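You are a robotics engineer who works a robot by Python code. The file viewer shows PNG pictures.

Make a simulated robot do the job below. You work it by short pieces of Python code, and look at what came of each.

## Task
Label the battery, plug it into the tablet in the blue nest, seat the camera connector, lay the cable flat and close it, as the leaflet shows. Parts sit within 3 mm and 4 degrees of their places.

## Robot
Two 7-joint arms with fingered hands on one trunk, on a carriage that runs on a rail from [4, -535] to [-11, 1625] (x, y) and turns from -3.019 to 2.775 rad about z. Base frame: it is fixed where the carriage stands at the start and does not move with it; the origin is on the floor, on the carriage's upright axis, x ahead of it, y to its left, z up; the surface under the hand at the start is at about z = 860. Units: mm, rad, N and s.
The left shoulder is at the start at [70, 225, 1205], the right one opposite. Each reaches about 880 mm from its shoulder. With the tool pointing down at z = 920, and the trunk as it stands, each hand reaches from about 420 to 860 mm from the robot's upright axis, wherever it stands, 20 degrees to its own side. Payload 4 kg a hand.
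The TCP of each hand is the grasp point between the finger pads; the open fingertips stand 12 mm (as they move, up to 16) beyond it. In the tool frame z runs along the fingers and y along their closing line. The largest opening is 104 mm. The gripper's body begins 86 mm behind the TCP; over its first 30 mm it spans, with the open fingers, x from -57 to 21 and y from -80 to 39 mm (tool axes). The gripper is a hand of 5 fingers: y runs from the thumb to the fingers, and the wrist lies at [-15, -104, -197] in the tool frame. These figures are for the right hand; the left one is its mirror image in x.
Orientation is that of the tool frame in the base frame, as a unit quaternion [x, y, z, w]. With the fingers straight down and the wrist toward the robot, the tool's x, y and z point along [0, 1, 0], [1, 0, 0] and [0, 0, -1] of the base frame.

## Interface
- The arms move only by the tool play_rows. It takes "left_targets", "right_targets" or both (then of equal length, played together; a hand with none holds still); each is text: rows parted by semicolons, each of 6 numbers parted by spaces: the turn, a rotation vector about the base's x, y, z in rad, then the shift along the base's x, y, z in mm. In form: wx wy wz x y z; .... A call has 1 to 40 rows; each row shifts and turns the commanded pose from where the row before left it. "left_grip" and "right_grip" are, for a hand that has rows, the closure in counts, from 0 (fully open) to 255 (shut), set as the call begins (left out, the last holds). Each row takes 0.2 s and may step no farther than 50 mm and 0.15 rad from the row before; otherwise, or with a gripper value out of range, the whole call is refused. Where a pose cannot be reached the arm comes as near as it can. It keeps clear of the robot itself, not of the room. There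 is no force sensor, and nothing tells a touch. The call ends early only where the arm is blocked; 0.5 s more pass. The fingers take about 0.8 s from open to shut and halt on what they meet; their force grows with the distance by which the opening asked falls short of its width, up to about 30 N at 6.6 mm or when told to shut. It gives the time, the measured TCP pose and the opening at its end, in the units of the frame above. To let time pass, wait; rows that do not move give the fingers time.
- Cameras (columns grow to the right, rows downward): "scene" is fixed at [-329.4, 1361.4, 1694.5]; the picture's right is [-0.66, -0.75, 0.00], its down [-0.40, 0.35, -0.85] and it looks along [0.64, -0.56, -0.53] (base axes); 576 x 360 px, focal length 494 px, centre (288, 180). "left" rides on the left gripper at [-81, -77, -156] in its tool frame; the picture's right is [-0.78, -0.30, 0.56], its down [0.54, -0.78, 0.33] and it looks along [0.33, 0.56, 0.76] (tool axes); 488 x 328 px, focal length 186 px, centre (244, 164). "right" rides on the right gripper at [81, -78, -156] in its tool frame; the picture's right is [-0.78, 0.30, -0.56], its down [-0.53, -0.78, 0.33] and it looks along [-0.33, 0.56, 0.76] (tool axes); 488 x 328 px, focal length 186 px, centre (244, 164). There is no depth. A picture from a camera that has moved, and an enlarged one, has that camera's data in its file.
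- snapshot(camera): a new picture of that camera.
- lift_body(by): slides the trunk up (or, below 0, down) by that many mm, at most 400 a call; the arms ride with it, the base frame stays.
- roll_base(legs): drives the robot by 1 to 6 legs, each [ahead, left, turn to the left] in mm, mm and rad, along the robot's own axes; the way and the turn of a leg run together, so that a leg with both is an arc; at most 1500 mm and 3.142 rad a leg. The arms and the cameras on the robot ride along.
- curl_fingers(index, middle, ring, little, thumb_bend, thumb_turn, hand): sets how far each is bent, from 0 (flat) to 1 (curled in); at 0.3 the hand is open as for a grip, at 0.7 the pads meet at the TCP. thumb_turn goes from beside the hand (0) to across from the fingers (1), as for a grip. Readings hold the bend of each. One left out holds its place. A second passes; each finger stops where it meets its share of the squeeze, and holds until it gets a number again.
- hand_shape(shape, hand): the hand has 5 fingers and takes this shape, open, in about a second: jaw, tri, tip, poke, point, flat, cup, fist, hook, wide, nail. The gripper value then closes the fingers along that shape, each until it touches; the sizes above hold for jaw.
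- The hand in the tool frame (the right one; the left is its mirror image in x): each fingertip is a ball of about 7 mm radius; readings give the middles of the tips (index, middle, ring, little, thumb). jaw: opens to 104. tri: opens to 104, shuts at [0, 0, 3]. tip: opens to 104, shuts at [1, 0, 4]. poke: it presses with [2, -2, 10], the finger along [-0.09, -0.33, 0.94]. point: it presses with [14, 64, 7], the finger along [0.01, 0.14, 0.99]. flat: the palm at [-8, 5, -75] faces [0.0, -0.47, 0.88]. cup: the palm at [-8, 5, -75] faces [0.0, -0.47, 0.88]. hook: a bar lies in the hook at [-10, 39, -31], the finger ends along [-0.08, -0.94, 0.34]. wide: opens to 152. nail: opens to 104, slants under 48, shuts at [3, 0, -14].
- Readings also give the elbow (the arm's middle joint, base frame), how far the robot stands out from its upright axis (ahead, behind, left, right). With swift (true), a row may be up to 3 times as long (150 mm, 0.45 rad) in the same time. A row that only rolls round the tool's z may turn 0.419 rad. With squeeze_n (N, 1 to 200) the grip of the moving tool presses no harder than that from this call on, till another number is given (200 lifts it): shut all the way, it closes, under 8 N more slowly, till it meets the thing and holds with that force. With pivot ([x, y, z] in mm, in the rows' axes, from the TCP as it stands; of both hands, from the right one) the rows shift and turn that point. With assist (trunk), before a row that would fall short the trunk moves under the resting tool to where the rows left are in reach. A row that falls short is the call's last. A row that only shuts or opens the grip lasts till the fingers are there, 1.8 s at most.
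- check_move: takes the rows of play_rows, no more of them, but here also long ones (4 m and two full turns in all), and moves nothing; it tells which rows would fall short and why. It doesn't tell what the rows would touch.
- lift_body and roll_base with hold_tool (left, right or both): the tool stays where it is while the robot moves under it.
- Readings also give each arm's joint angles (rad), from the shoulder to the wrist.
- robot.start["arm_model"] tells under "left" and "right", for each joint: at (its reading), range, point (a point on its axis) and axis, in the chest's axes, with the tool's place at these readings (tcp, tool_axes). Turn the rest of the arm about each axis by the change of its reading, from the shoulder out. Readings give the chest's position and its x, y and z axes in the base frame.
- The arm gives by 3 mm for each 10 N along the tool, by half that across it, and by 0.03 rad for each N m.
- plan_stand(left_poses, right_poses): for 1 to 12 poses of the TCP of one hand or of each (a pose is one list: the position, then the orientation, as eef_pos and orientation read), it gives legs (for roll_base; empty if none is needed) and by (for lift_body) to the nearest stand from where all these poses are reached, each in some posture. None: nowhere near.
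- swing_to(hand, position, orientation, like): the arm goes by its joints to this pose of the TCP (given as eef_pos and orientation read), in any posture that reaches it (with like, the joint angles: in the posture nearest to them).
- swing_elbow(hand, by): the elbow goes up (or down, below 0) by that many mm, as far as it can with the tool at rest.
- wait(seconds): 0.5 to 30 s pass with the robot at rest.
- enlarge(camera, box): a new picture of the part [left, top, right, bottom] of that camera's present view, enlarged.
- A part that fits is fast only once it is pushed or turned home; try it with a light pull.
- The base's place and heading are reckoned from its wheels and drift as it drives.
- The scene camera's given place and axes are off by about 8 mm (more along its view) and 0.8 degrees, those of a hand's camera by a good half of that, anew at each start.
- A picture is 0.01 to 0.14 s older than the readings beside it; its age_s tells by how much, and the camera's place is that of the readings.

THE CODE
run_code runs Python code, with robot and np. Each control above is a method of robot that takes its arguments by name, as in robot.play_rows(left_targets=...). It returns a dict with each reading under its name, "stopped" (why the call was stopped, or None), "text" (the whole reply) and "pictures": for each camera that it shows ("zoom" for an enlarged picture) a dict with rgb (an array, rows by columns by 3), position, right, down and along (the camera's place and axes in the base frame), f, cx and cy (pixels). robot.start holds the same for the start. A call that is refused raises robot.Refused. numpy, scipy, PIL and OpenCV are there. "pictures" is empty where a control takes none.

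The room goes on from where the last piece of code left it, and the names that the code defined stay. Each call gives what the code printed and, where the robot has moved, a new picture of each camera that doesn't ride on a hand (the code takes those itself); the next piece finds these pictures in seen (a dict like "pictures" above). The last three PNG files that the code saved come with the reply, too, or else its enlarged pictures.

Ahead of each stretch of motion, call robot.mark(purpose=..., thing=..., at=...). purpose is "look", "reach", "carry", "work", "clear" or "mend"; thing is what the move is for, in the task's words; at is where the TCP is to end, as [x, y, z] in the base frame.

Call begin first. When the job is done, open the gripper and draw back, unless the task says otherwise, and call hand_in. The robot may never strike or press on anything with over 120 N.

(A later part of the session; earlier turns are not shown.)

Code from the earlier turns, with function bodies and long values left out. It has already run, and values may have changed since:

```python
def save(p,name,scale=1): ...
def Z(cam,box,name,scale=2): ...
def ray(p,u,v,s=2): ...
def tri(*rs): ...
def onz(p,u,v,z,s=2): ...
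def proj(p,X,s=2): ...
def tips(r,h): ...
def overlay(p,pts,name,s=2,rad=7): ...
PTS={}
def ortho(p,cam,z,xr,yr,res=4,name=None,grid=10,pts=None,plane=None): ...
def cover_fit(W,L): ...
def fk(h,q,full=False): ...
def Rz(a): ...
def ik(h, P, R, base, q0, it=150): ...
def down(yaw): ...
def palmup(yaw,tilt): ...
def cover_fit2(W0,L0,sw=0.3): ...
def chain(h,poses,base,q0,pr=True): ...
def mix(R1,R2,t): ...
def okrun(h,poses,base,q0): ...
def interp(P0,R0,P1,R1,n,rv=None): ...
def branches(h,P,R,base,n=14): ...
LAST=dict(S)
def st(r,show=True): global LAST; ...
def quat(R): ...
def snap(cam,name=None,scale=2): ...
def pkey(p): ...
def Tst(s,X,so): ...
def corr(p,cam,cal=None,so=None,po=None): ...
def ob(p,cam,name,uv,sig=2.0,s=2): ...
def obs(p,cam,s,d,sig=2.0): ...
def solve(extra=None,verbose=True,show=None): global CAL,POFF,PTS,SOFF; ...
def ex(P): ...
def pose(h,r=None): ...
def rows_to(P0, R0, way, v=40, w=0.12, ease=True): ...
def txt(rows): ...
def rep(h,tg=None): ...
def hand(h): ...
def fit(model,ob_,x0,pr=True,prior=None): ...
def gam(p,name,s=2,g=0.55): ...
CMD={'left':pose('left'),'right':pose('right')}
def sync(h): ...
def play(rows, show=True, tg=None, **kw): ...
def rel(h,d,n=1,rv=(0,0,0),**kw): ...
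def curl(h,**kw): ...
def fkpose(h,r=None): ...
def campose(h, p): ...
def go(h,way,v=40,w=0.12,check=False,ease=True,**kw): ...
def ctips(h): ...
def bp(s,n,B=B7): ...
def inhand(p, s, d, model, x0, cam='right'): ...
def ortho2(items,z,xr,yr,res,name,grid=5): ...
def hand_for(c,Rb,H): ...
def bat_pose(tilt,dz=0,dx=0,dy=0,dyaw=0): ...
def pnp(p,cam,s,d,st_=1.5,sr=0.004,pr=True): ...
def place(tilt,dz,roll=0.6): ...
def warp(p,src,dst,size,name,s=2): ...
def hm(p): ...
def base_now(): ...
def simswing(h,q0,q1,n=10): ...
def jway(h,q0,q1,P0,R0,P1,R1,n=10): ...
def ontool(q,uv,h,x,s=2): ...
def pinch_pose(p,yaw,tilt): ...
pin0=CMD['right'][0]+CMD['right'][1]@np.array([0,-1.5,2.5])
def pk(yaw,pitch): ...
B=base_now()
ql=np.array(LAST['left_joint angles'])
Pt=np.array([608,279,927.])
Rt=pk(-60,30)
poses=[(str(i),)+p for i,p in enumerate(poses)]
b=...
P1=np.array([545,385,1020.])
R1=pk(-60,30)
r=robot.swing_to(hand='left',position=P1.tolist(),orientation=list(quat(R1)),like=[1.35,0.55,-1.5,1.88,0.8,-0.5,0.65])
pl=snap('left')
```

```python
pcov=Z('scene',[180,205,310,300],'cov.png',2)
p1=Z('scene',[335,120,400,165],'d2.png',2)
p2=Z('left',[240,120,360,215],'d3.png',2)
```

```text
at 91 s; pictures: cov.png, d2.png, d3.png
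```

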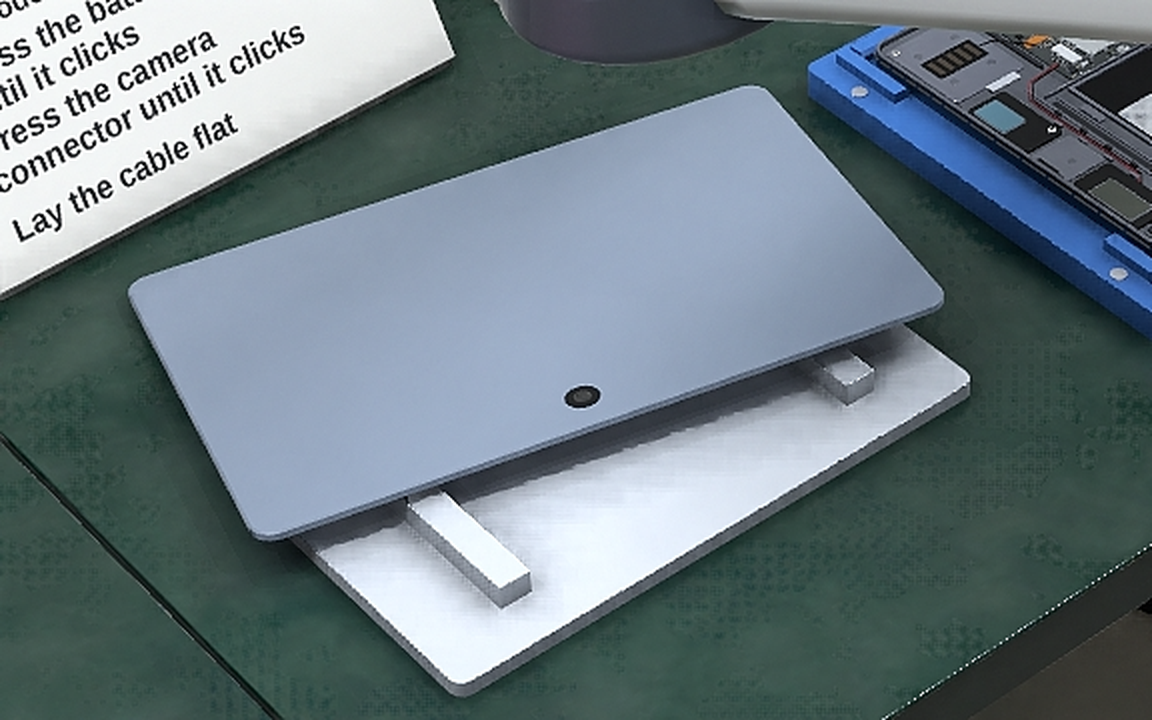

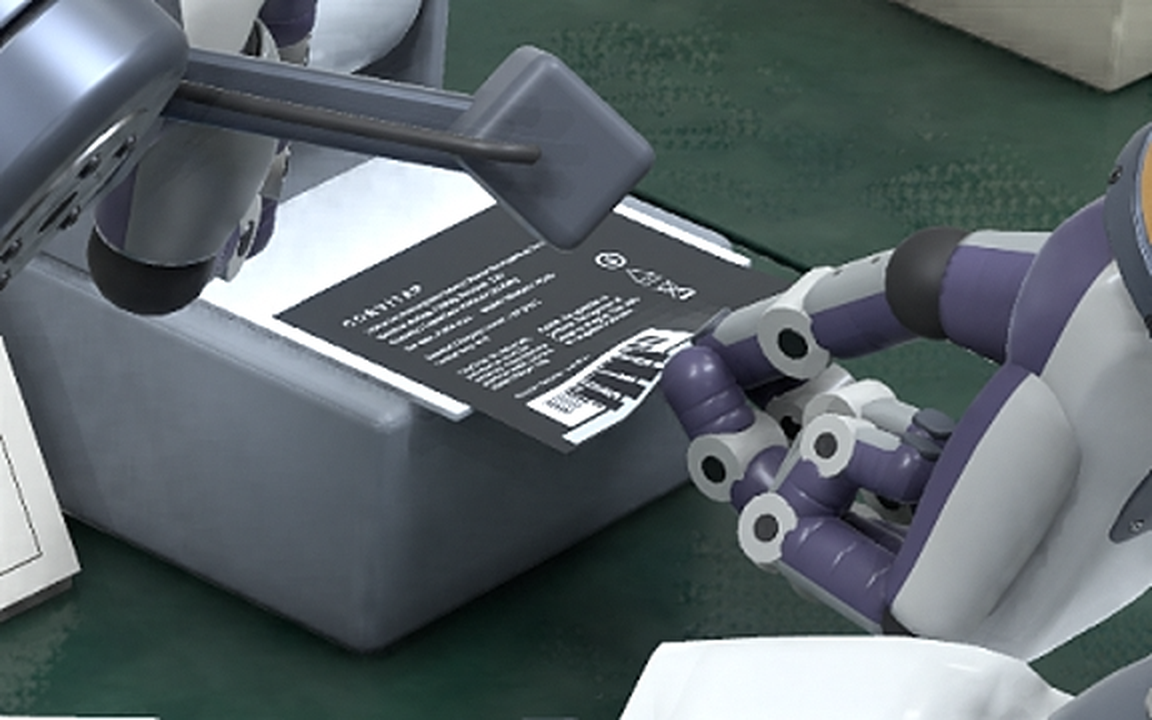

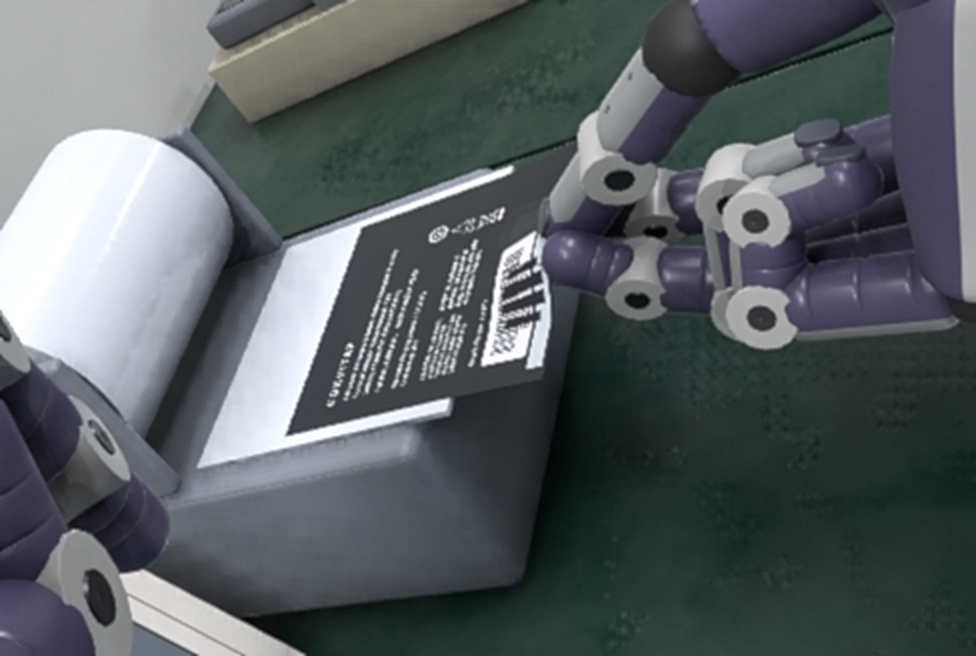

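```python
def tcp_for(ball,R,off): return np.array(ball,float)-R@np.array(off,float)
LB=np.array([-1.6,-0.3,3.8])
RL=pk(-60,30)
robot.mark(purpose='mend',thing='label (new pinch, other hand holds the dispenser)',at=[548,221,922])
rowsL=rows_to(*CMD['left'],[(tcp_for([590,305,965],RL,LB),RL),(tcp_for([609,278,938],RL,LB),RL)],v=35)
print(type(rowsL),len(rowsL), rowsL[:2] if not isinstance(rowsL,tuple) else [type(x) for x in rowsL])
print(pinch_pose(pin0,2.5,10),pin0)
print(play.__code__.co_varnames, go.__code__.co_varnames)
import dis
dis.dis(play)
```

```text
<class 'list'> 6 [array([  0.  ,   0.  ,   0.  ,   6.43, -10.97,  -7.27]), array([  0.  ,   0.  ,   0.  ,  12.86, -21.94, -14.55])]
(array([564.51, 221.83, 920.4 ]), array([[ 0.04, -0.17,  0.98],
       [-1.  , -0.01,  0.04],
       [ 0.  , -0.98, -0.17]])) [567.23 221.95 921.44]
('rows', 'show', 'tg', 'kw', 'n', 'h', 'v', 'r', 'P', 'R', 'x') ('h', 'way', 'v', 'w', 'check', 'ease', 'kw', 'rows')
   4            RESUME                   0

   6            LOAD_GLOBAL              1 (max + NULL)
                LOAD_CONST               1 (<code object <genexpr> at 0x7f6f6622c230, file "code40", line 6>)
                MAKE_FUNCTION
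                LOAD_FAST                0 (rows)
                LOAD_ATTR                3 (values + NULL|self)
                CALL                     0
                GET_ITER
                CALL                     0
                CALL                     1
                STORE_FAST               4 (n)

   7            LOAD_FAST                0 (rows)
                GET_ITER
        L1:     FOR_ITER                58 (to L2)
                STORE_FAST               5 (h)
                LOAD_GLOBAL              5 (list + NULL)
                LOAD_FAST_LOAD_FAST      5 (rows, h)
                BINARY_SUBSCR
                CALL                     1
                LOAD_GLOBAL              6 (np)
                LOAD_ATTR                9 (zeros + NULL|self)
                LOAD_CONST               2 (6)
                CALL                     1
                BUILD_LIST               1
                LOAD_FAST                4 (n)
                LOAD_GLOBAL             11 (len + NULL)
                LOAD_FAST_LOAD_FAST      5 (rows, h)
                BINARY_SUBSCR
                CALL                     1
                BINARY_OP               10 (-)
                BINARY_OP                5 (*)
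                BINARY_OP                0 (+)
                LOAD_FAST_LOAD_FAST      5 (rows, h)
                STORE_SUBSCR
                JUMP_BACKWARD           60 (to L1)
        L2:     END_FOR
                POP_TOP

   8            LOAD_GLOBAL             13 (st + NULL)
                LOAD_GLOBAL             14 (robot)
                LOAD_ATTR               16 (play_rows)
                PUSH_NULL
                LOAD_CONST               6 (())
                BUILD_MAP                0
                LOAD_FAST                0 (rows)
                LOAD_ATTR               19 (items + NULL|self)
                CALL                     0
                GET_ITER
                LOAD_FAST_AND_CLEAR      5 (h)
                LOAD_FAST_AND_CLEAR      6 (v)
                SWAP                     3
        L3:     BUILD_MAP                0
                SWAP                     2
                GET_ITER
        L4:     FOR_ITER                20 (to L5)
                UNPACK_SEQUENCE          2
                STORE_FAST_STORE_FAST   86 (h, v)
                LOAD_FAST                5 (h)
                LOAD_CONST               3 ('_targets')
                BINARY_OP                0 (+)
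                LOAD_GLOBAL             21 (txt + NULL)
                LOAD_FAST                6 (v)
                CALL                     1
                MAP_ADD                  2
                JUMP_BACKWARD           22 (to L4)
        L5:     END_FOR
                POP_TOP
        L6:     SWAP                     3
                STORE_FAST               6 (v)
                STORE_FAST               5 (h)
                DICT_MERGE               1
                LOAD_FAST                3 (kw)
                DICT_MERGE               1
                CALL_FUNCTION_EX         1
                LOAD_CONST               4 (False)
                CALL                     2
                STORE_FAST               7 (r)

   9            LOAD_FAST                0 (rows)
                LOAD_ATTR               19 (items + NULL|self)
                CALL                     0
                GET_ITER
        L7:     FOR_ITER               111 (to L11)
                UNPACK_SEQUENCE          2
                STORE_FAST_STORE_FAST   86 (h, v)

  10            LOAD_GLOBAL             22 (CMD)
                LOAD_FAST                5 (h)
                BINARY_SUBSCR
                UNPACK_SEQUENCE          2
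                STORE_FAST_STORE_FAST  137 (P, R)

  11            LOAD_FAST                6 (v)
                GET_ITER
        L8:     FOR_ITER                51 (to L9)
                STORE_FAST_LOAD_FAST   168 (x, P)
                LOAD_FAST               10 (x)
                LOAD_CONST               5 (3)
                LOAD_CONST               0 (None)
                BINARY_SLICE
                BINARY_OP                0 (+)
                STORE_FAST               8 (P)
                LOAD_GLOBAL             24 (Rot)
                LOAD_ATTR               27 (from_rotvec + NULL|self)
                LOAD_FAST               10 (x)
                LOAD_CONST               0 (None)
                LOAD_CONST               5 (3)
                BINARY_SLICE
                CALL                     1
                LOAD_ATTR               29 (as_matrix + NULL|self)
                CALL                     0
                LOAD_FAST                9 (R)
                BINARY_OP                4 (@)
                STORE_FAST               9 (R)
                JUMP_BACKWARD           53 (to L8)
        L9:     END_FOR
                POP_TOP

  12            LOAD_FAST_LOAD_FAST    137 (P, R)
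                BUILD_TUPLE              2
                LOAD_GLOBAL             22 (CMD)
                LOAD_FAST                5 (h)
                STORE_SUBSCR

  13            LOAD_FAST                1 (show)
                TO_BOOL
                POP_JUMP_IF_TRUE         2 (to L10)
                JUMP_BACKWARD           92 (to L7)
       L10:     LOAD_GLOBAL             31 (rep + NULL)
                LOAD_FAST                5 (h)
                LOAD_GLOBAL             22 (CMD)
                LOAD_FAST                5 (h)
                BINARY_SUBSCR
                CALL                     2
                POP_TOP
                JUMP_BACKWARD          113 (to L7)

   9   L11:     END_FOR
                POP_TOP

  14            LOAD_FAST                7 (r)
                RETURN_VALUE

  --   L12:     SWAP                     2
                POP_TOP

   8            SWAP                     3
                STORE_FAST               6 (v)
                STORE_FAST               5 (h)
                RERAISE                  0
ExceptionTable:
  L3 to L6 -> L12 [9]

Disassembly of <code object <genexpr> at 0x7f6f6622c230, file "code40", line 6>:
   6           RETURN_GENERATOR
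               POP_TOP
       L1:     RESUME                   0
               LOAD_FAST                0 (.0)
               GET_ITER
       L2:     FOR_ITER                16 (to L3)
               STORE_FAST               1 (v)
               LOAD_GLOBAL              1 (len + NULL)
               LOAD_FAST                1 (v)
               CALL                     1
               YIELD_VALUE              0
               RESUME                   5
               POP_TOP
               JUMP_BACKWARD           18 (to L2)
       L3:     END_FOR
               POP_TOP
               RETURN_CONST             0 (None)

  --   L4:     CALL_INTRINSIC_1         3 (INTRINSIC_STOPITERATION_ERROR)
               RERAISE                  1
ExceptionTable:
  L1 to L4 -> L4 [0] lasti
at 91 s; pictures: none, as the robot has not moved
```

```python
fw=np.array([np.cos(np.radians(2.5)),np.sin(np.radians(2.5)),0])
rowsR=rows_to(*CMD['right'],[pinch_pose(pin0-17*fw+np.array([0,0,1.5]),2.5,10)],v=6)
r=play({'left':rowsL,'right':rowsR},right_grip=195,squeeze_n=20)
print(r['right_fingertips'],r['left_fingertips'])
print(tips(r,'left')[0], tips(r,'right'))
p1=Z('scene',[335,120,400,165],'d2.png',2)
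p2=Z('left',[215,130,365,240],'d3.png',2)
p3=Z('right',[150,150,290,260],'d4.png',2)
```

```text
t 92.9 stopped None left [609.8 280.6 940.9] gap 0.4 q [1.272, 0.154, -1.58, 1.321, 0.862, -0.309, 0.468] chest z 1204.7
   err [ 0.23  0.38 -0.54] [ 0.06 -0.24 -0.05]
t 92.9 stopped None right [546.4 220.7 922.3] gap 25.2 q [1.627, 1.049, -2.159, 2.194, 0.396, -0.979, -1.524] chest z 1204.7
   err [-1.13 -0.39  0.4 ] [-0.02 -0.36 -0.2 ]
[[9.5, 19.2, 4.0], [-8.9, 18.1, 4.0], [-25.2, -7.0, -54.7], [-35.6, -7.8, -62.0], [-0.7, -20.0, 3.8]] [[-1.6, -0.3, 3.8], [8.9, -3.6, -47.0], [24.4, -6.3, -55.3], [37.0, -9.4, -61.4], [-6.2, -2.4, -41.2]]
[609.25 278.38 937.45] [[547.51 211.22 902.71]
 [546.95 229.62 903.78]
 [492.67 243.77 938.35]
 [485.2  253.88 940.35]
 [553.46 221.7  941.38]]
at 93 s; pictures: scene, d2.png, d3.png, d4.png
```

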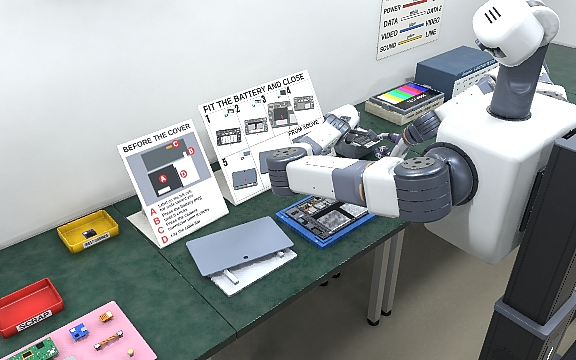

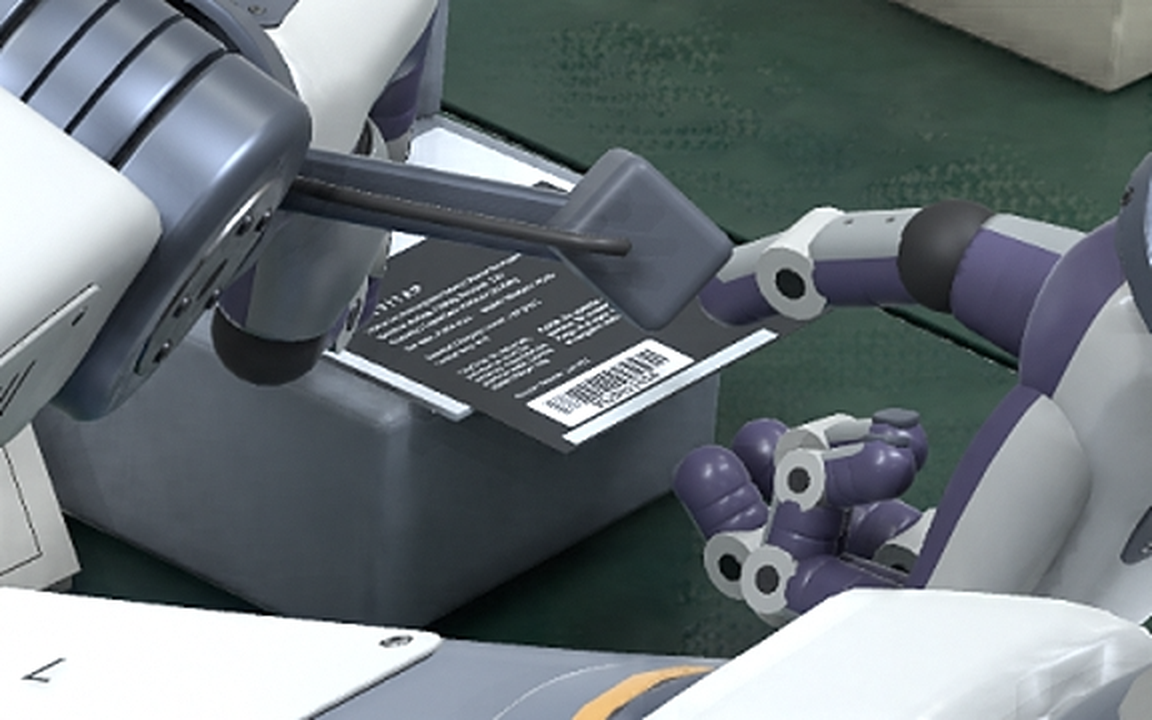

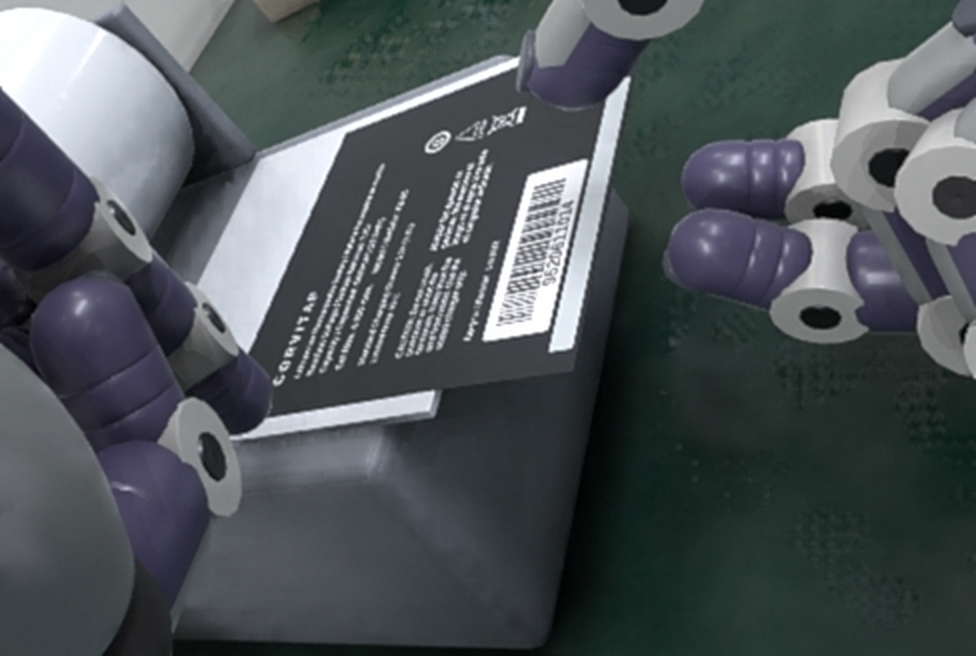

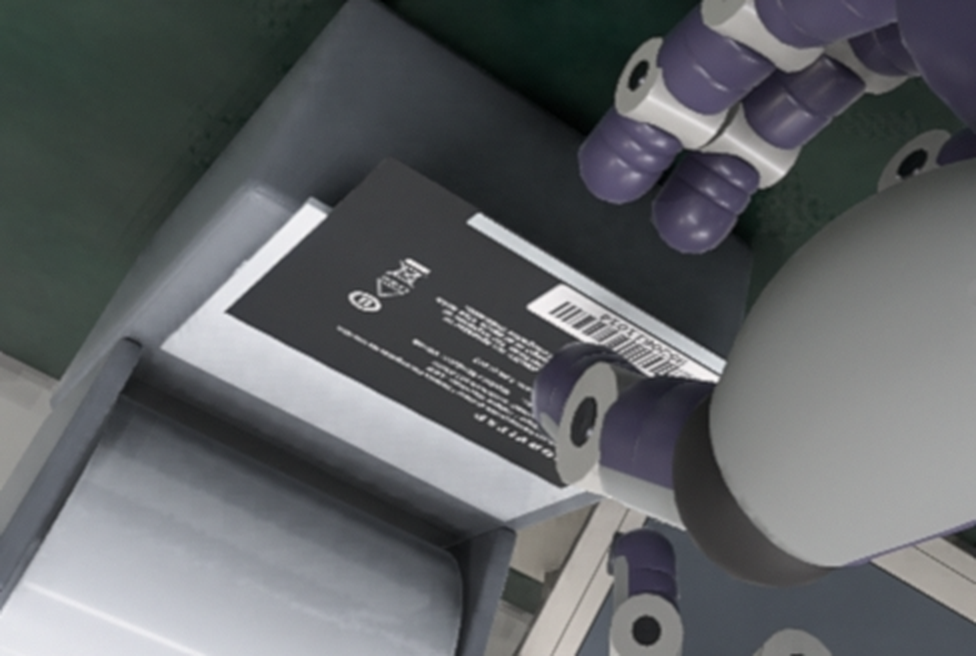

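```python
print({k:np.round(v,1) for k,v in PTS.items() if k.startswith('l')})
ql_=corr(p2,'left'); qr_=corr(p3,'right')
pts={k:v for k,v in PTS.items() if k.startswith('l')}
for nm,qq in [('left',ql_),('right',qr_)]:
    print(nm,{k:np.round(proj(qq,v,2)) for k,v in pts.items()}, 'tip',np.round(proj(qq,tips(LAST,'left')[0],2)), 'rtips',[np.round(proj(qq,t,2)) for t in tips(LAST,'right')[[0,1,4]]])
```

```text
{'lab fl': array([635.1, 268.6, 920.1]), 'lab fr': array([638.2, 181.4, 920.3]), 'lab nl': array([557.5, 264.9, 919.7]), 'lab nr': array([561.3, 177.9, 920.6]), 'liner fl': array([666.6, 274.6, 920.2]), 'liner fr': array([670.3, 179.2, 920.2]), 'liner nl': array([580.9, 269.7, 920. ])}
left {'lab fl': array([217., 424.]), 'lab fr': array([350., 133.]), 'lab nl': array([570., 368.]), 'lab nr': array([645.,  18.]), 'liner fl': array([109., 458.]), 'liner fr': array([263., 158.]), 'liner nl': array([434., 406.])} tip [229. 400.] rtips [array([734., 181.]), array([720., 252.]), array([580.,  73.])]
right {'lab fl': array([564., 489.]), 'lab fr': array([232., 312.]), 'lab nl': array([791., 400.]), 'lab nr': array([396., 164.]), 'liner fl': array([510., 523.]), 'liner fr': array([169., 349.]), 'liner nl': array([724., 440.])} tip [650. 564.] rtips [array([628., 158.]), array([706., 216.]), array([602., 392.])]
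at 93 s; pictures: none, as the robot has not moved
```

```python
pin1=pin0+3.8*fw+np.array([0,0,-0.8])
robot.mark(purpose='reach',thing='label',at=np.round(pinch_pose(pin1,2.5,10)[0]).tolist())
rowsL=rows_to(*CMD['left'],[(tcp_for([609,276.5,928],RL,LB),RL),(tcp_for([609,276.2,922.5],RL,LB),RL)],v=6)
rowsR=rows_to(*CMD['right'],[pinch_pose(pin1,2.5,10)],v=8)
r=play({'left':rowsL,'right':rowsR})
print(tips(r,'left')[0], tips(r,'right')[[0,1,4]])
r=play({'right':[np.zeros(6)]},right_grip=255,squeeze_n=20)
print(r['right_fingertips'],r['left_fingertips'])
print(tips(r,'left')[0], tips(r,'right')[[0,1,4]])
p2=Z('left',[215,130,365,240],'d3.png',2)
p3=Z('right',[150,150,290,260],'d4.png',2)
```

```text
t 94.1 stopped None left [609.9 279.7 926.9] gap 0.4 q [1.243, 0.145, -1.578, 1.297, 0.841, -0.29, 0.463] chest z 1205.0
   err [0.33 1.28 0.96] [-0.05 -0.24  0.05]
t 94.1 stopped None right [568.2 222.4 921. ] gap 25.2 q [1.625, 1.009, -2.145, 2.122, 0.429, -0.946, -1.539] chest z 1205.0
   err [-0.11  0.4   1.4 ] [-0.02 -0.36 -0.2 ]
[609.35 277.48 923.46] [[569.31 212.92 901.41]
 [568.75 231.32 902.48]
 [575.26 223.4  940.08]]
t 95.6 stopped None right [569.8 223.7 920.9] gap 0.0 q [1.623, 1.009, -2.145, 2.121, 0.429, -0.942, -1.539] chest z 1204.9
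   err [1.49 1.7  1.3 ] [ 0.05 -0.31 -0.03]
[[9.6, 2.3, 4.1], [-7.3, 1.7, 3.8], [-25.8, -6.8, -57.4], [-36.3, -7.9, -63.6], [1.0, -7.6, 3.2]] [[-2.3, 2.7, 4.2], [8.9, -3.6, -47.0], [24.4, -6.3, -55.3], [37.0, -9.4, -61.4], [-6.2, -2.4, -41.2]]
[610.04 275.1  924.62] [[573.86 214.27 917.94]
 [572.94 231.14 918.59]
 [574.27 222.89 927.85]]
at 96 s; pictures: scene, d3.png, d4.png
```

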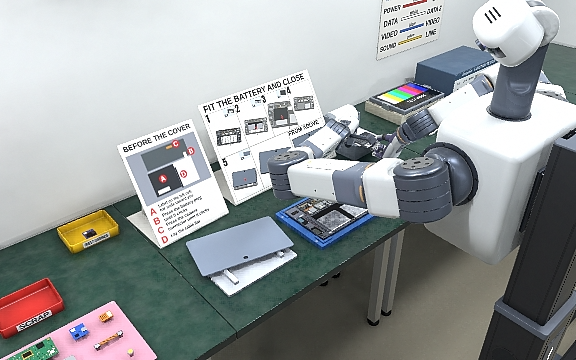

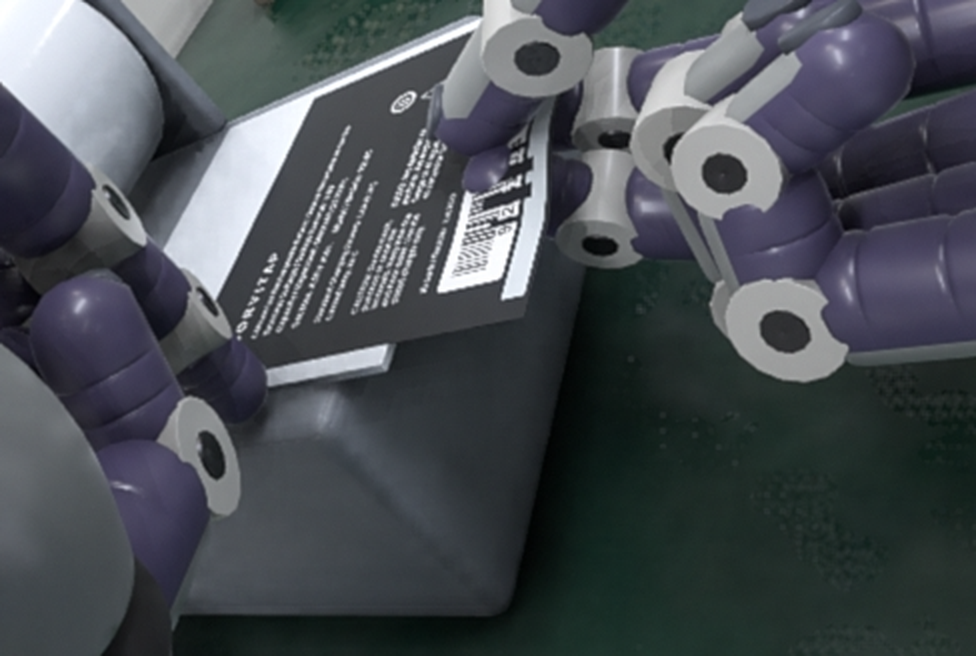

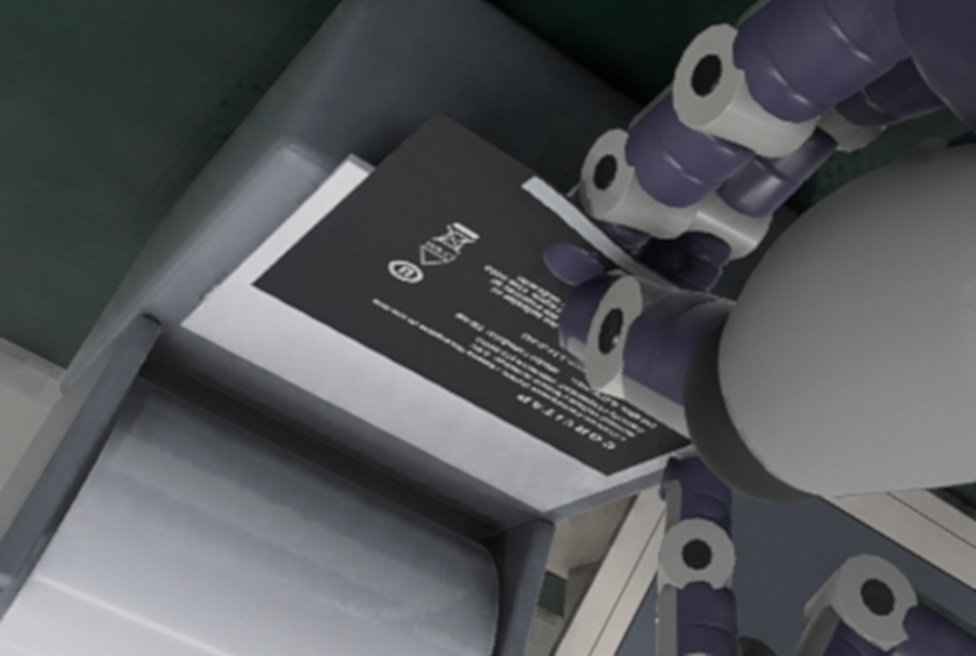

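```python
robot.mark(purpose='work',thing='label (peel off its liner)',at=[574,222,938])
way=[pinch_pose(pin1+2*fw+[0,0,6],2.5,18),pinch_pose(pin1+5*fw+[0,0,11],2.5,25),pinch_pose(pin1+6*fw+[0,0,17],2.5,28)]
rowsR=rows_to(*CMD['right'],way,v=4,w=0.07)
r=play({'right':rowsR,'left':[np.array([0,0,0,0,0,-1.0]),np.array([0,0,0,0,0,-1.0])]})
print(r['right_fingertips'],r['left_fingertips'])
print(tips(r,'left')[0], tips(r,'right')[[0,1,4]])
p2=Z('left',[215,115,365,240],'d3.png',2)
p3=Z('right',[150,150,290,260],'d4.png',2)
```

```text
t 97.6 stopped None right [573.6 220.9 931.5] gap 0.0 q [1.803, 0.941, -2.128, 1.993, 1.126, -0.977, -1.963] chest z 1203.0
   err [-0.51 -1.35 -5.99] [ 0.05  1.   -0.1 ]
t 97.6 stopped None left [610.  278.2 928. ] gap 0.4 q [1.244, 0.145, -1.573, 1.3, 0.84, -0.288, 0.463] chest z 1203.0
   err [ 0.43 -0.22  4.06] [-0.39 -0.37 -0.05]
[[12.9, 2.9, 4.1], [-6.7, 3.9, 4.1], [-24.8, -4.1, -65.3], [-37.1, -5.4, -71.1], [3.5, -6.9, 3.2]] [[-2.3, 2.7, 4.2], [8.9, -3.6, -47.0], [24.4, -6.3, -55.3], [37.0, -9.4, -61.4], [-6.2, -2.4, -41.2]]
[610.24 273.19 925.75] [[576.32 208.11 926.96]
 [575.01 227.67 926.11]
 [579.89 217.65 935.98]]
at 98 s; pictures: scene, d3.png, d4.png
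```

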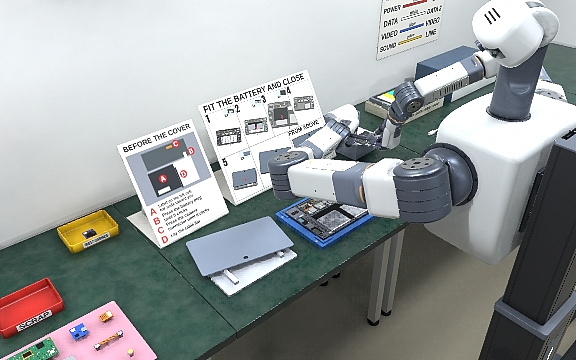

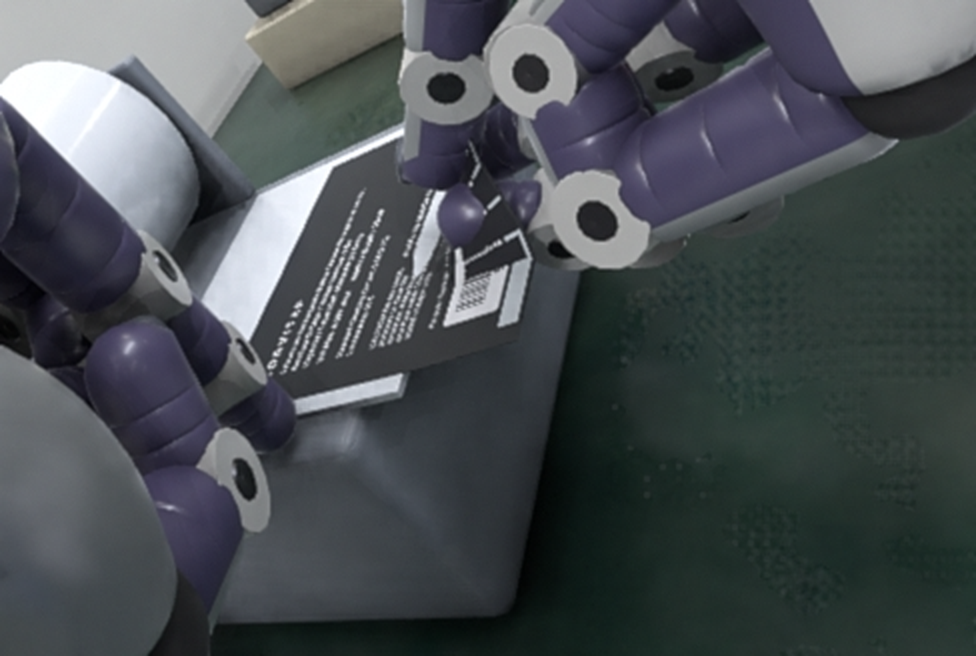

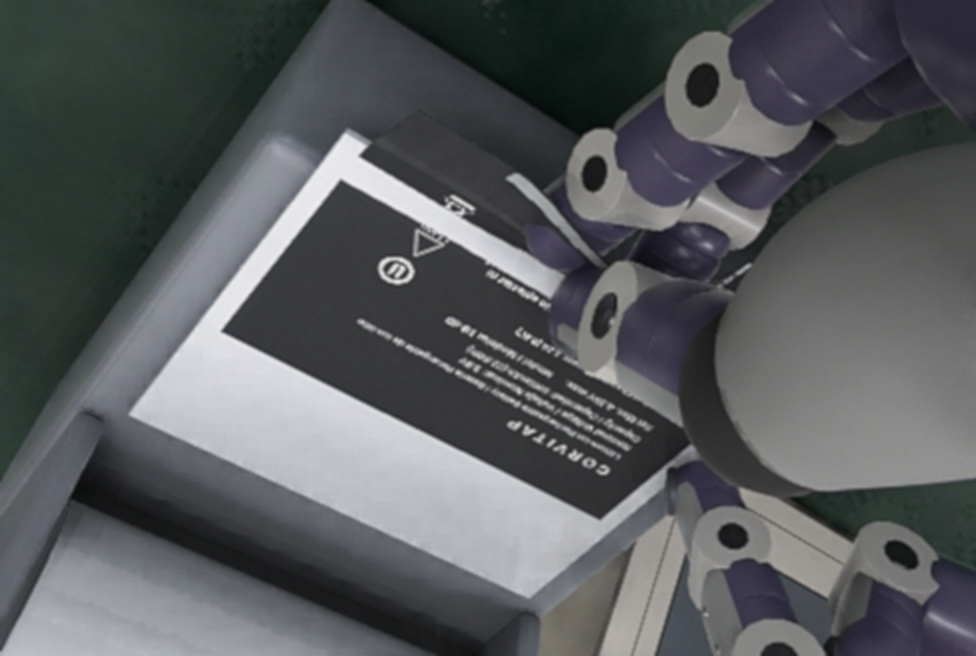

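```python
p2=Z('left',[265,130,335,185],'d3.png',2)
p3=Z('right',[190,160,265,215],'d4.png',2)
p1=Z('scene',[345,125,400,165],'d2.png',2)
print(LAST['text'])
```

```text
time_s: 97.6
left_eef_pos: [610.0, 278.2, 928.0]
left_orientation: [0.932, 0.249, 0.069, 0.254]
left_finger_gap: 0.4
left_shape: poke
left_bend: [0.7, 0.93, 0.95, 0.96, 1.0, 1.0]
left_fingertips: [[-2.3, 2.7, 4.2], [8.9, -3.6, -47.0], [24.4, -6.3, -55.3], [37.0, -9.4, -61.4], [-6.2, -2.4, -41.2]]
left_joint angles: [1.244, 0.145, -1.573, 1.3, 0.84, -0.288, 0.463]
left_elbow: [382.9, 733.0, 1093.5]
right_eef_pos: [573.6, 220.9, 931.5]
right_orientation: [0.622, -0.597, 0.351, -0.367]
right_finger_gap: 0.0
right_shape: tri
right_bend: [0.68, 0.7, 1.0, 1.0, 0.71, 1.0]
right_fingertips: [[12.9, 2.9, 4.1], [-6.7, 3.9, 4.1], [-24.8, -4.1, -65.3], [-37.1, -5.4, -71.1], [3.5, -6.9, 3.2]]
right_joint angles: [1.803, 0.941, -2.128, 1.993, 1.126, -0.977, -1.963]
right_elbow: [276.9, -10.2, 1241.6]
left joints allow a turn about the tool's z of: [0.0, -1.222]
right joints allow a turn about the tool's z of: [1.571, -2.094]
trunk travel left (down, up): [-700.0, 240.0]
robot x, y, heading: [-3.2, 479.7, -0.002]
stands out: [661.0, 228.0, 1365.0, 1237.0]
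chest position: [-3.2, 480.5, 1203.0]
chest axes: [[1.0, -0.0009, -0.0005], [0.0009, 1.0, 0.0005], [0.0005, -0.0005, 1.0]]
at 98 s; pictures: d3.png, d4.png, d2.png
```

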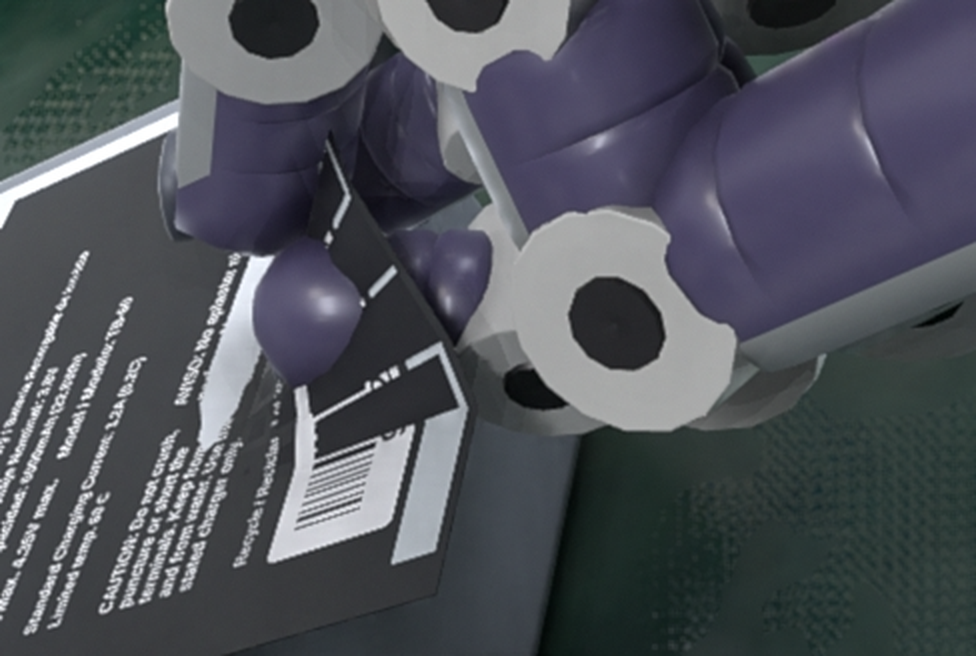

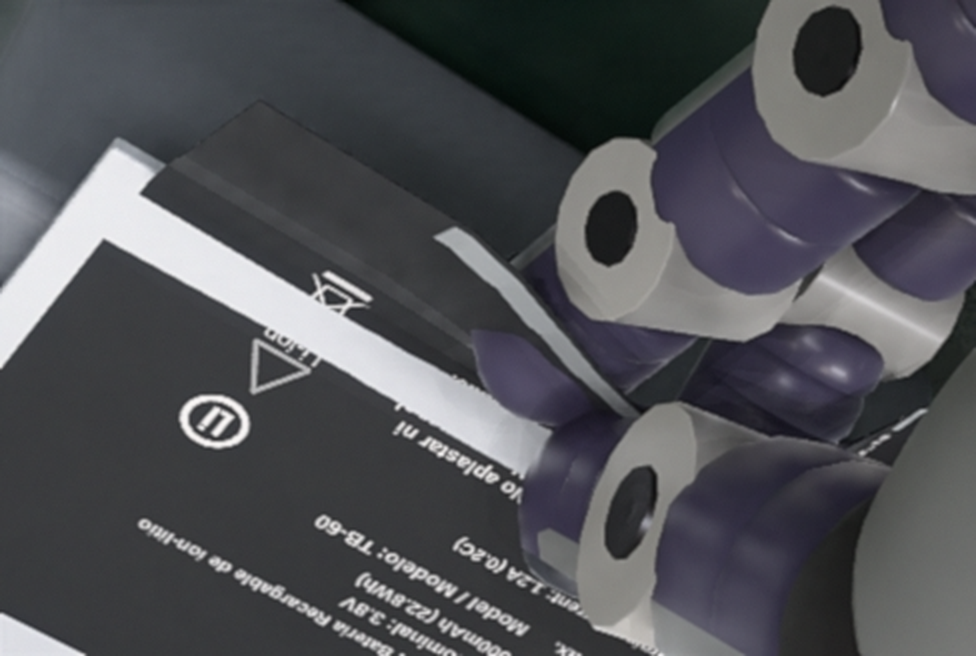

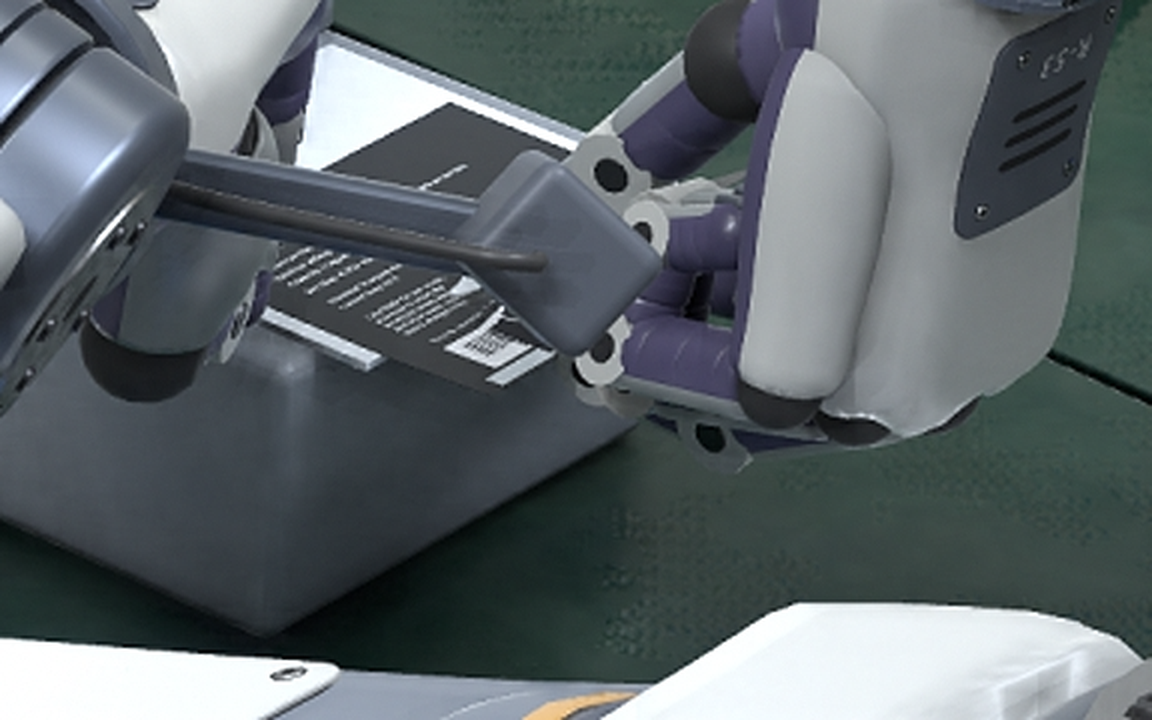

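```python
qL=corr(p2,'left'); qR=corr(p3,'right')
for n,uv in [('nl corner',(437,597)),('flap end',(467,405)),('strip l',(392,563)),('strip r',(422,420)),('barcode nl',(388,522)),('barcode fl',(268,560)),('barcode kink far',(300,470)),('barcode kink near',(412,425))]:
    print(n,np.round(onz(qL,*uv,920.3),1))
for n,uv in [('nr corner',(260,100)),('kink1',(160,170)),('emerge',(140,194)),('dive',(103,240)),('liner nr',(120,140)),('edge kink',(455,228))]:
    print(n,np.round(onz(qR,*uv,920.3),1), np.round(onz(qR,*uv,928),1))
T=tips(LAST,'right')
print([np.round(proj(qL,t)) for t in T[[0,1,4]]],[np.round(proj(qR,t)) for t in T[[0,1,4]]])
```

```text
nl corner [558.7 258.7 920.3]
flap end [561.9 237.4 920.3]
strip l [564.  254.1 920.3]
strip r [566.  237.9 920.3]
barcode nl [565.8 249.3 920.3]
barcode fl [577.1 250.8 920.3]
barcode kink far [577.4 240.4 920.3]
barcode kink near [566.9 238.2 920.3]
nr corner [577.7 175.7 920.3] [572.8 173.7 928. ]
kink1 [588.9 173.5 920.3] [583.4 171.7 928. ]
emerge [592.1 173.7 920.3] [586.4 171.8 928. ]
dive [598.2 174.  920.3] [592.2 172.2 928. ]
liner nr [588.6 169.3 920.3] [583.2 167.7 928. ]
edge kink [577.2 195.6 920.3] [572.3 192.6 928. ]
[array([368., 166.]), array([327., 314.]), array([251., 174.])] [array([572., 349.]), array([755., 451.]), array([627., 504.])]
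at 98 s; pictures: none, as the robot has not moved
```

```python
pa=Z('left',[215,115,365,240],'d3.png',2); qa=corr(pa,'left')
pb=Z('right',[150,150,290,260],'d4.png',2); qb=corr(pb,'right')
qs=corr(p1,'scene')
print('liner nl',tri(ray(qa,402,391),ray(qs,370,364)))
print('lab nl',tri(ray(qa,518,341),ray(qs,492,392)))
print('lab fr',tri(ray(qa,335,165),ray(qs,450,102),ray(qb,222,331)))
print('liner fr',tri(ray(qa,256,195),ray(qs,325,42),ray(qb,129,415)))
print('box bottom nl',tri(ray(qa,505,617),ray(qs,265,636)))
print('lab fl on z',onz(qb,598,519,920.3),'liner fl',onz(qb,527,598,920.3))
```

```text
liner nl (array([582.35, 265.03, 919.69]), [0.4, 0.4])
lab nl (array([554.13, 264.36, 925.74]), [0.4, 0.4])
lab fr (array([641.68, 176.97, 920.51]), [0.6, 0.5, 0.3])
liner fr (array([675.4 , 175.34, 919.81]), [0.5, 0.4, 0.3])
box bottom nl (array([591.08, 277.91, 864.09]), [0.1, 0.1])
lab fl on z [636.51 264.53 920.3 ] liner fl [667.96 270.49 920.3 ]
at 98 s; pictures: d3.png, d4.png
```

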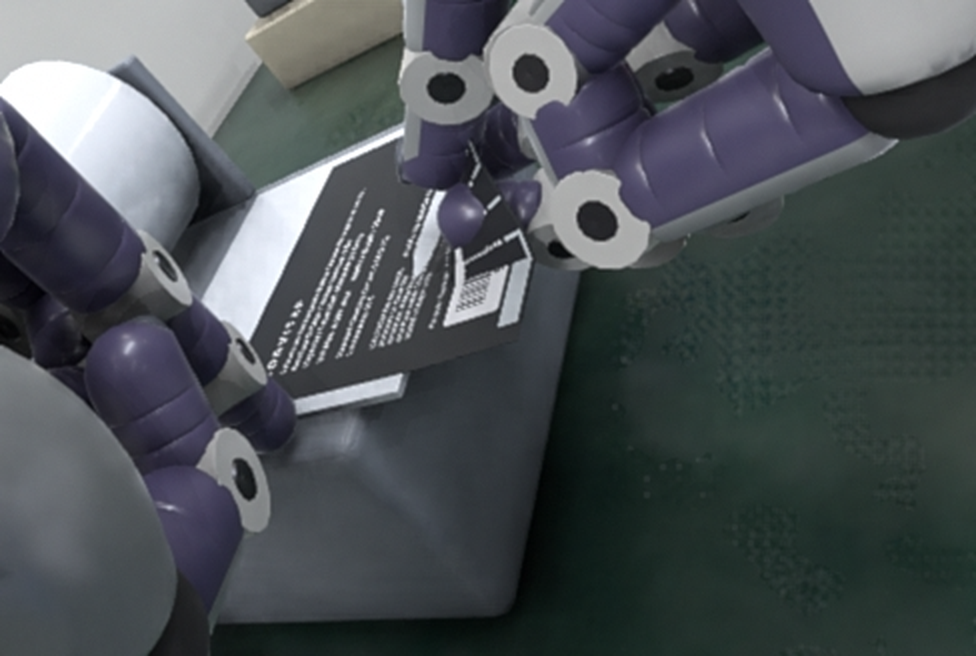

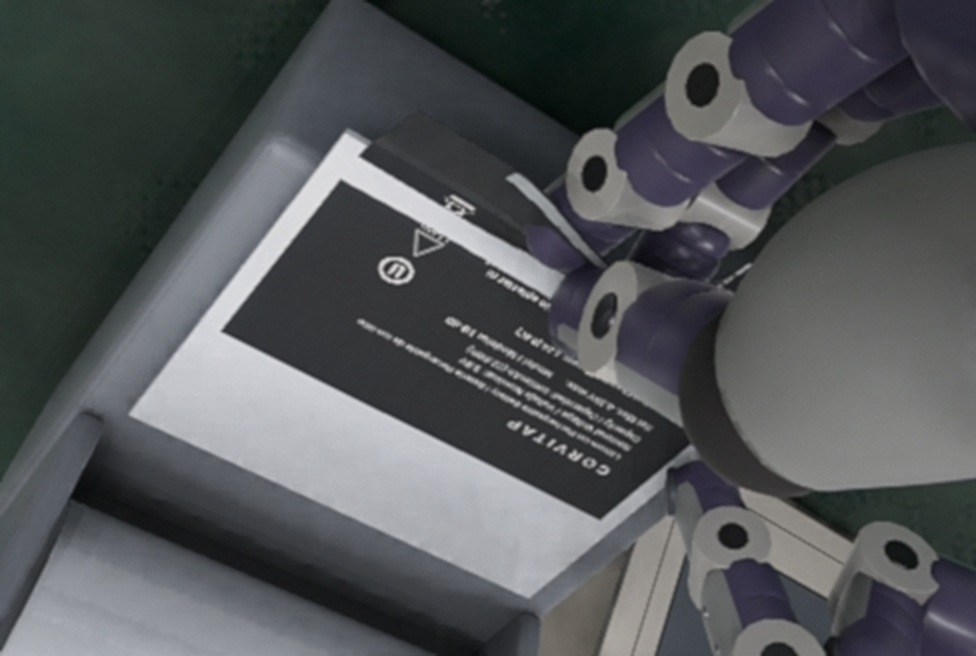

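```python
pa=Z('scene',[235,80,315,135],'d3.png',2)
pb=snap('left'); save(pb,'d4.png',2)
pc=snap('right'); save(pc,'d2.png',2)
```

```text
at 98 s; pictures: d3.png, d4.png, d2.png
```

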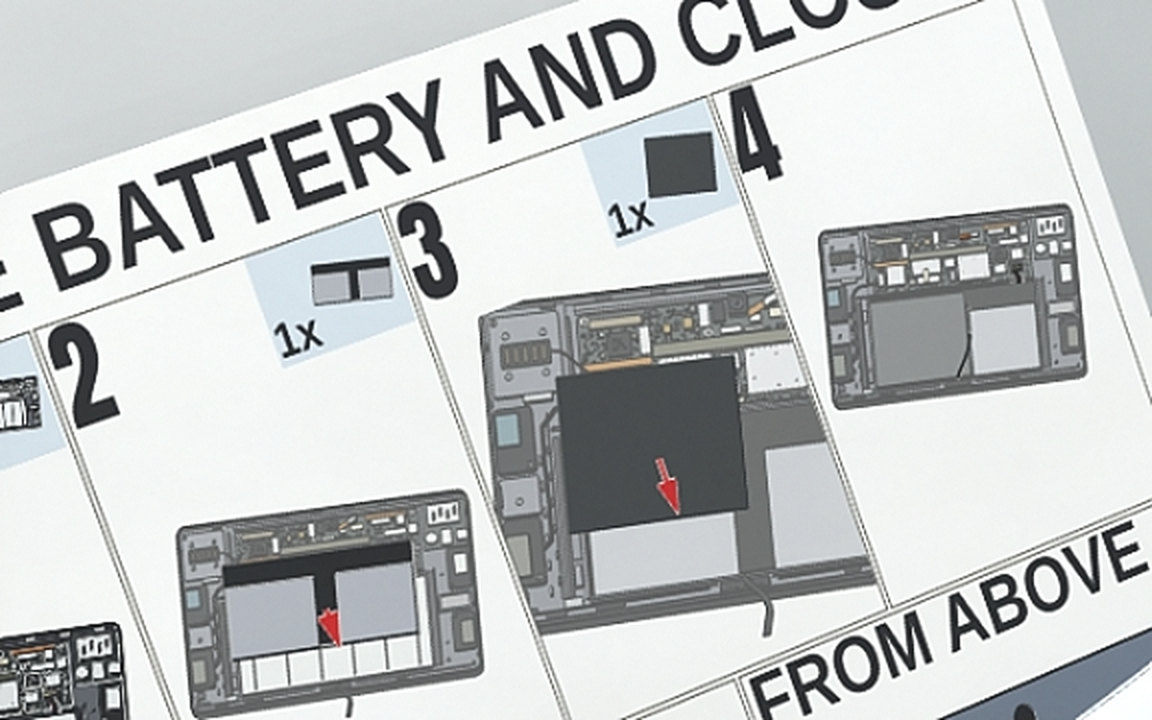

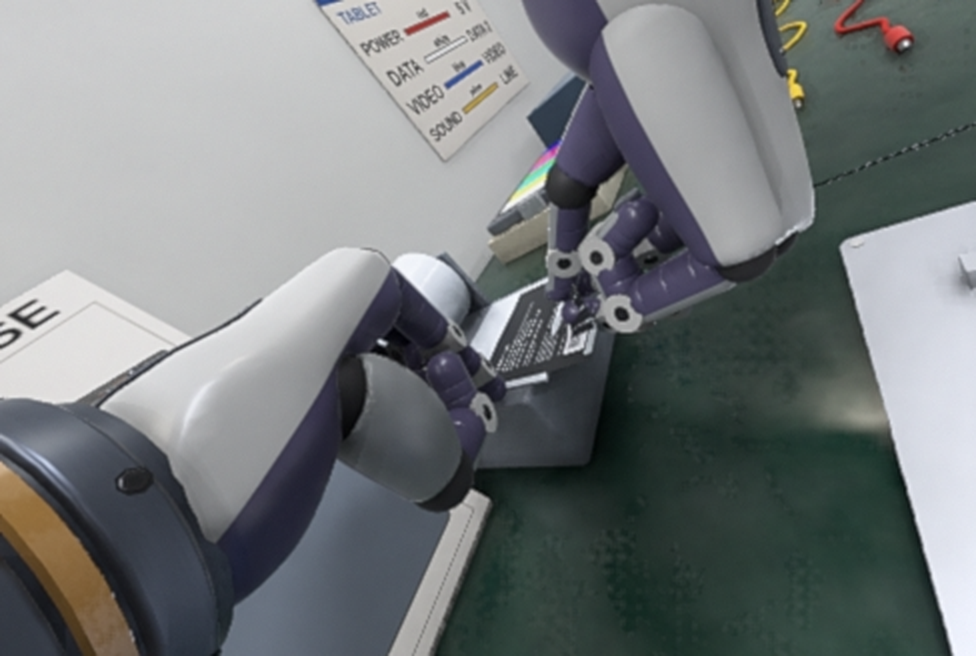

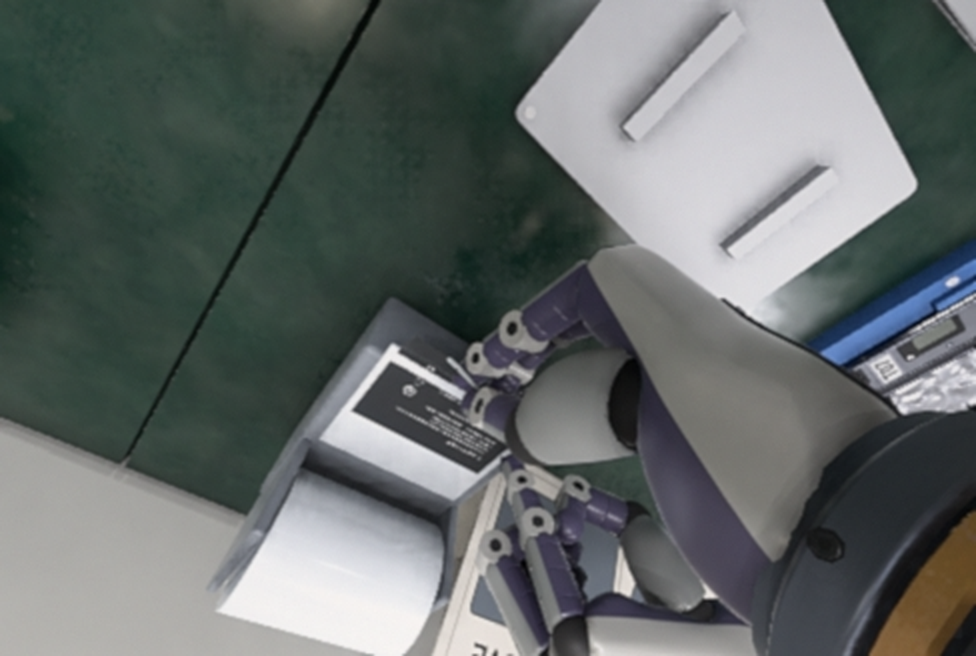

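```python
r=robot.wait(seconds=1.5); st(r,False); rep('right',CMD['right']); rep('left',CMD['left'])
print(r['right_fingertips'],r['left_fingertips'][0])
print(tips(r,'left')[0], tips(r,'right')[[0,1,4]])
p2=Z('left',[215,115,365,240],'d3.png',2)
p3=Z('right',[150,150,290,260],'d4.png',2)
```

```text
t 99.1 stopped None right [572.  220.8 932.2] gap 0.0 q [1.805, 0.941, -2.128, 1.995, 1.124, -0.983, -1.962] chest z 1203.0
   err [-2.11 -1.45 -5.29] [-0.2   0.89 -0.15]
t 99.1 stopped None left [610.1 278.  926.7] gap 0.4 q [1.243, 0.145, -1.574, 1.299, 0.84, -0.288, 0.463] chest z 1203.0
   err [ 0.53 -0.42  2.76] [-0.28 -0.34 -0.04]
[[8.9, 4.7, 5.4], [-7.5, 5.4, 4.8], [-24.8, -4.1, -65.3], [-37.1, -5.4, -71.1], [1.0, -5.8, 2.6]] [-1.6, 1.0, 3.0]
[609.91 275.14 924.61] [[574.82 211.99 925.5 ]
 [573.29 228.34 925.13]
 [577.12 220.02 936.02]]
at 99 s; pictures: scene, d3.png, d4.png
```

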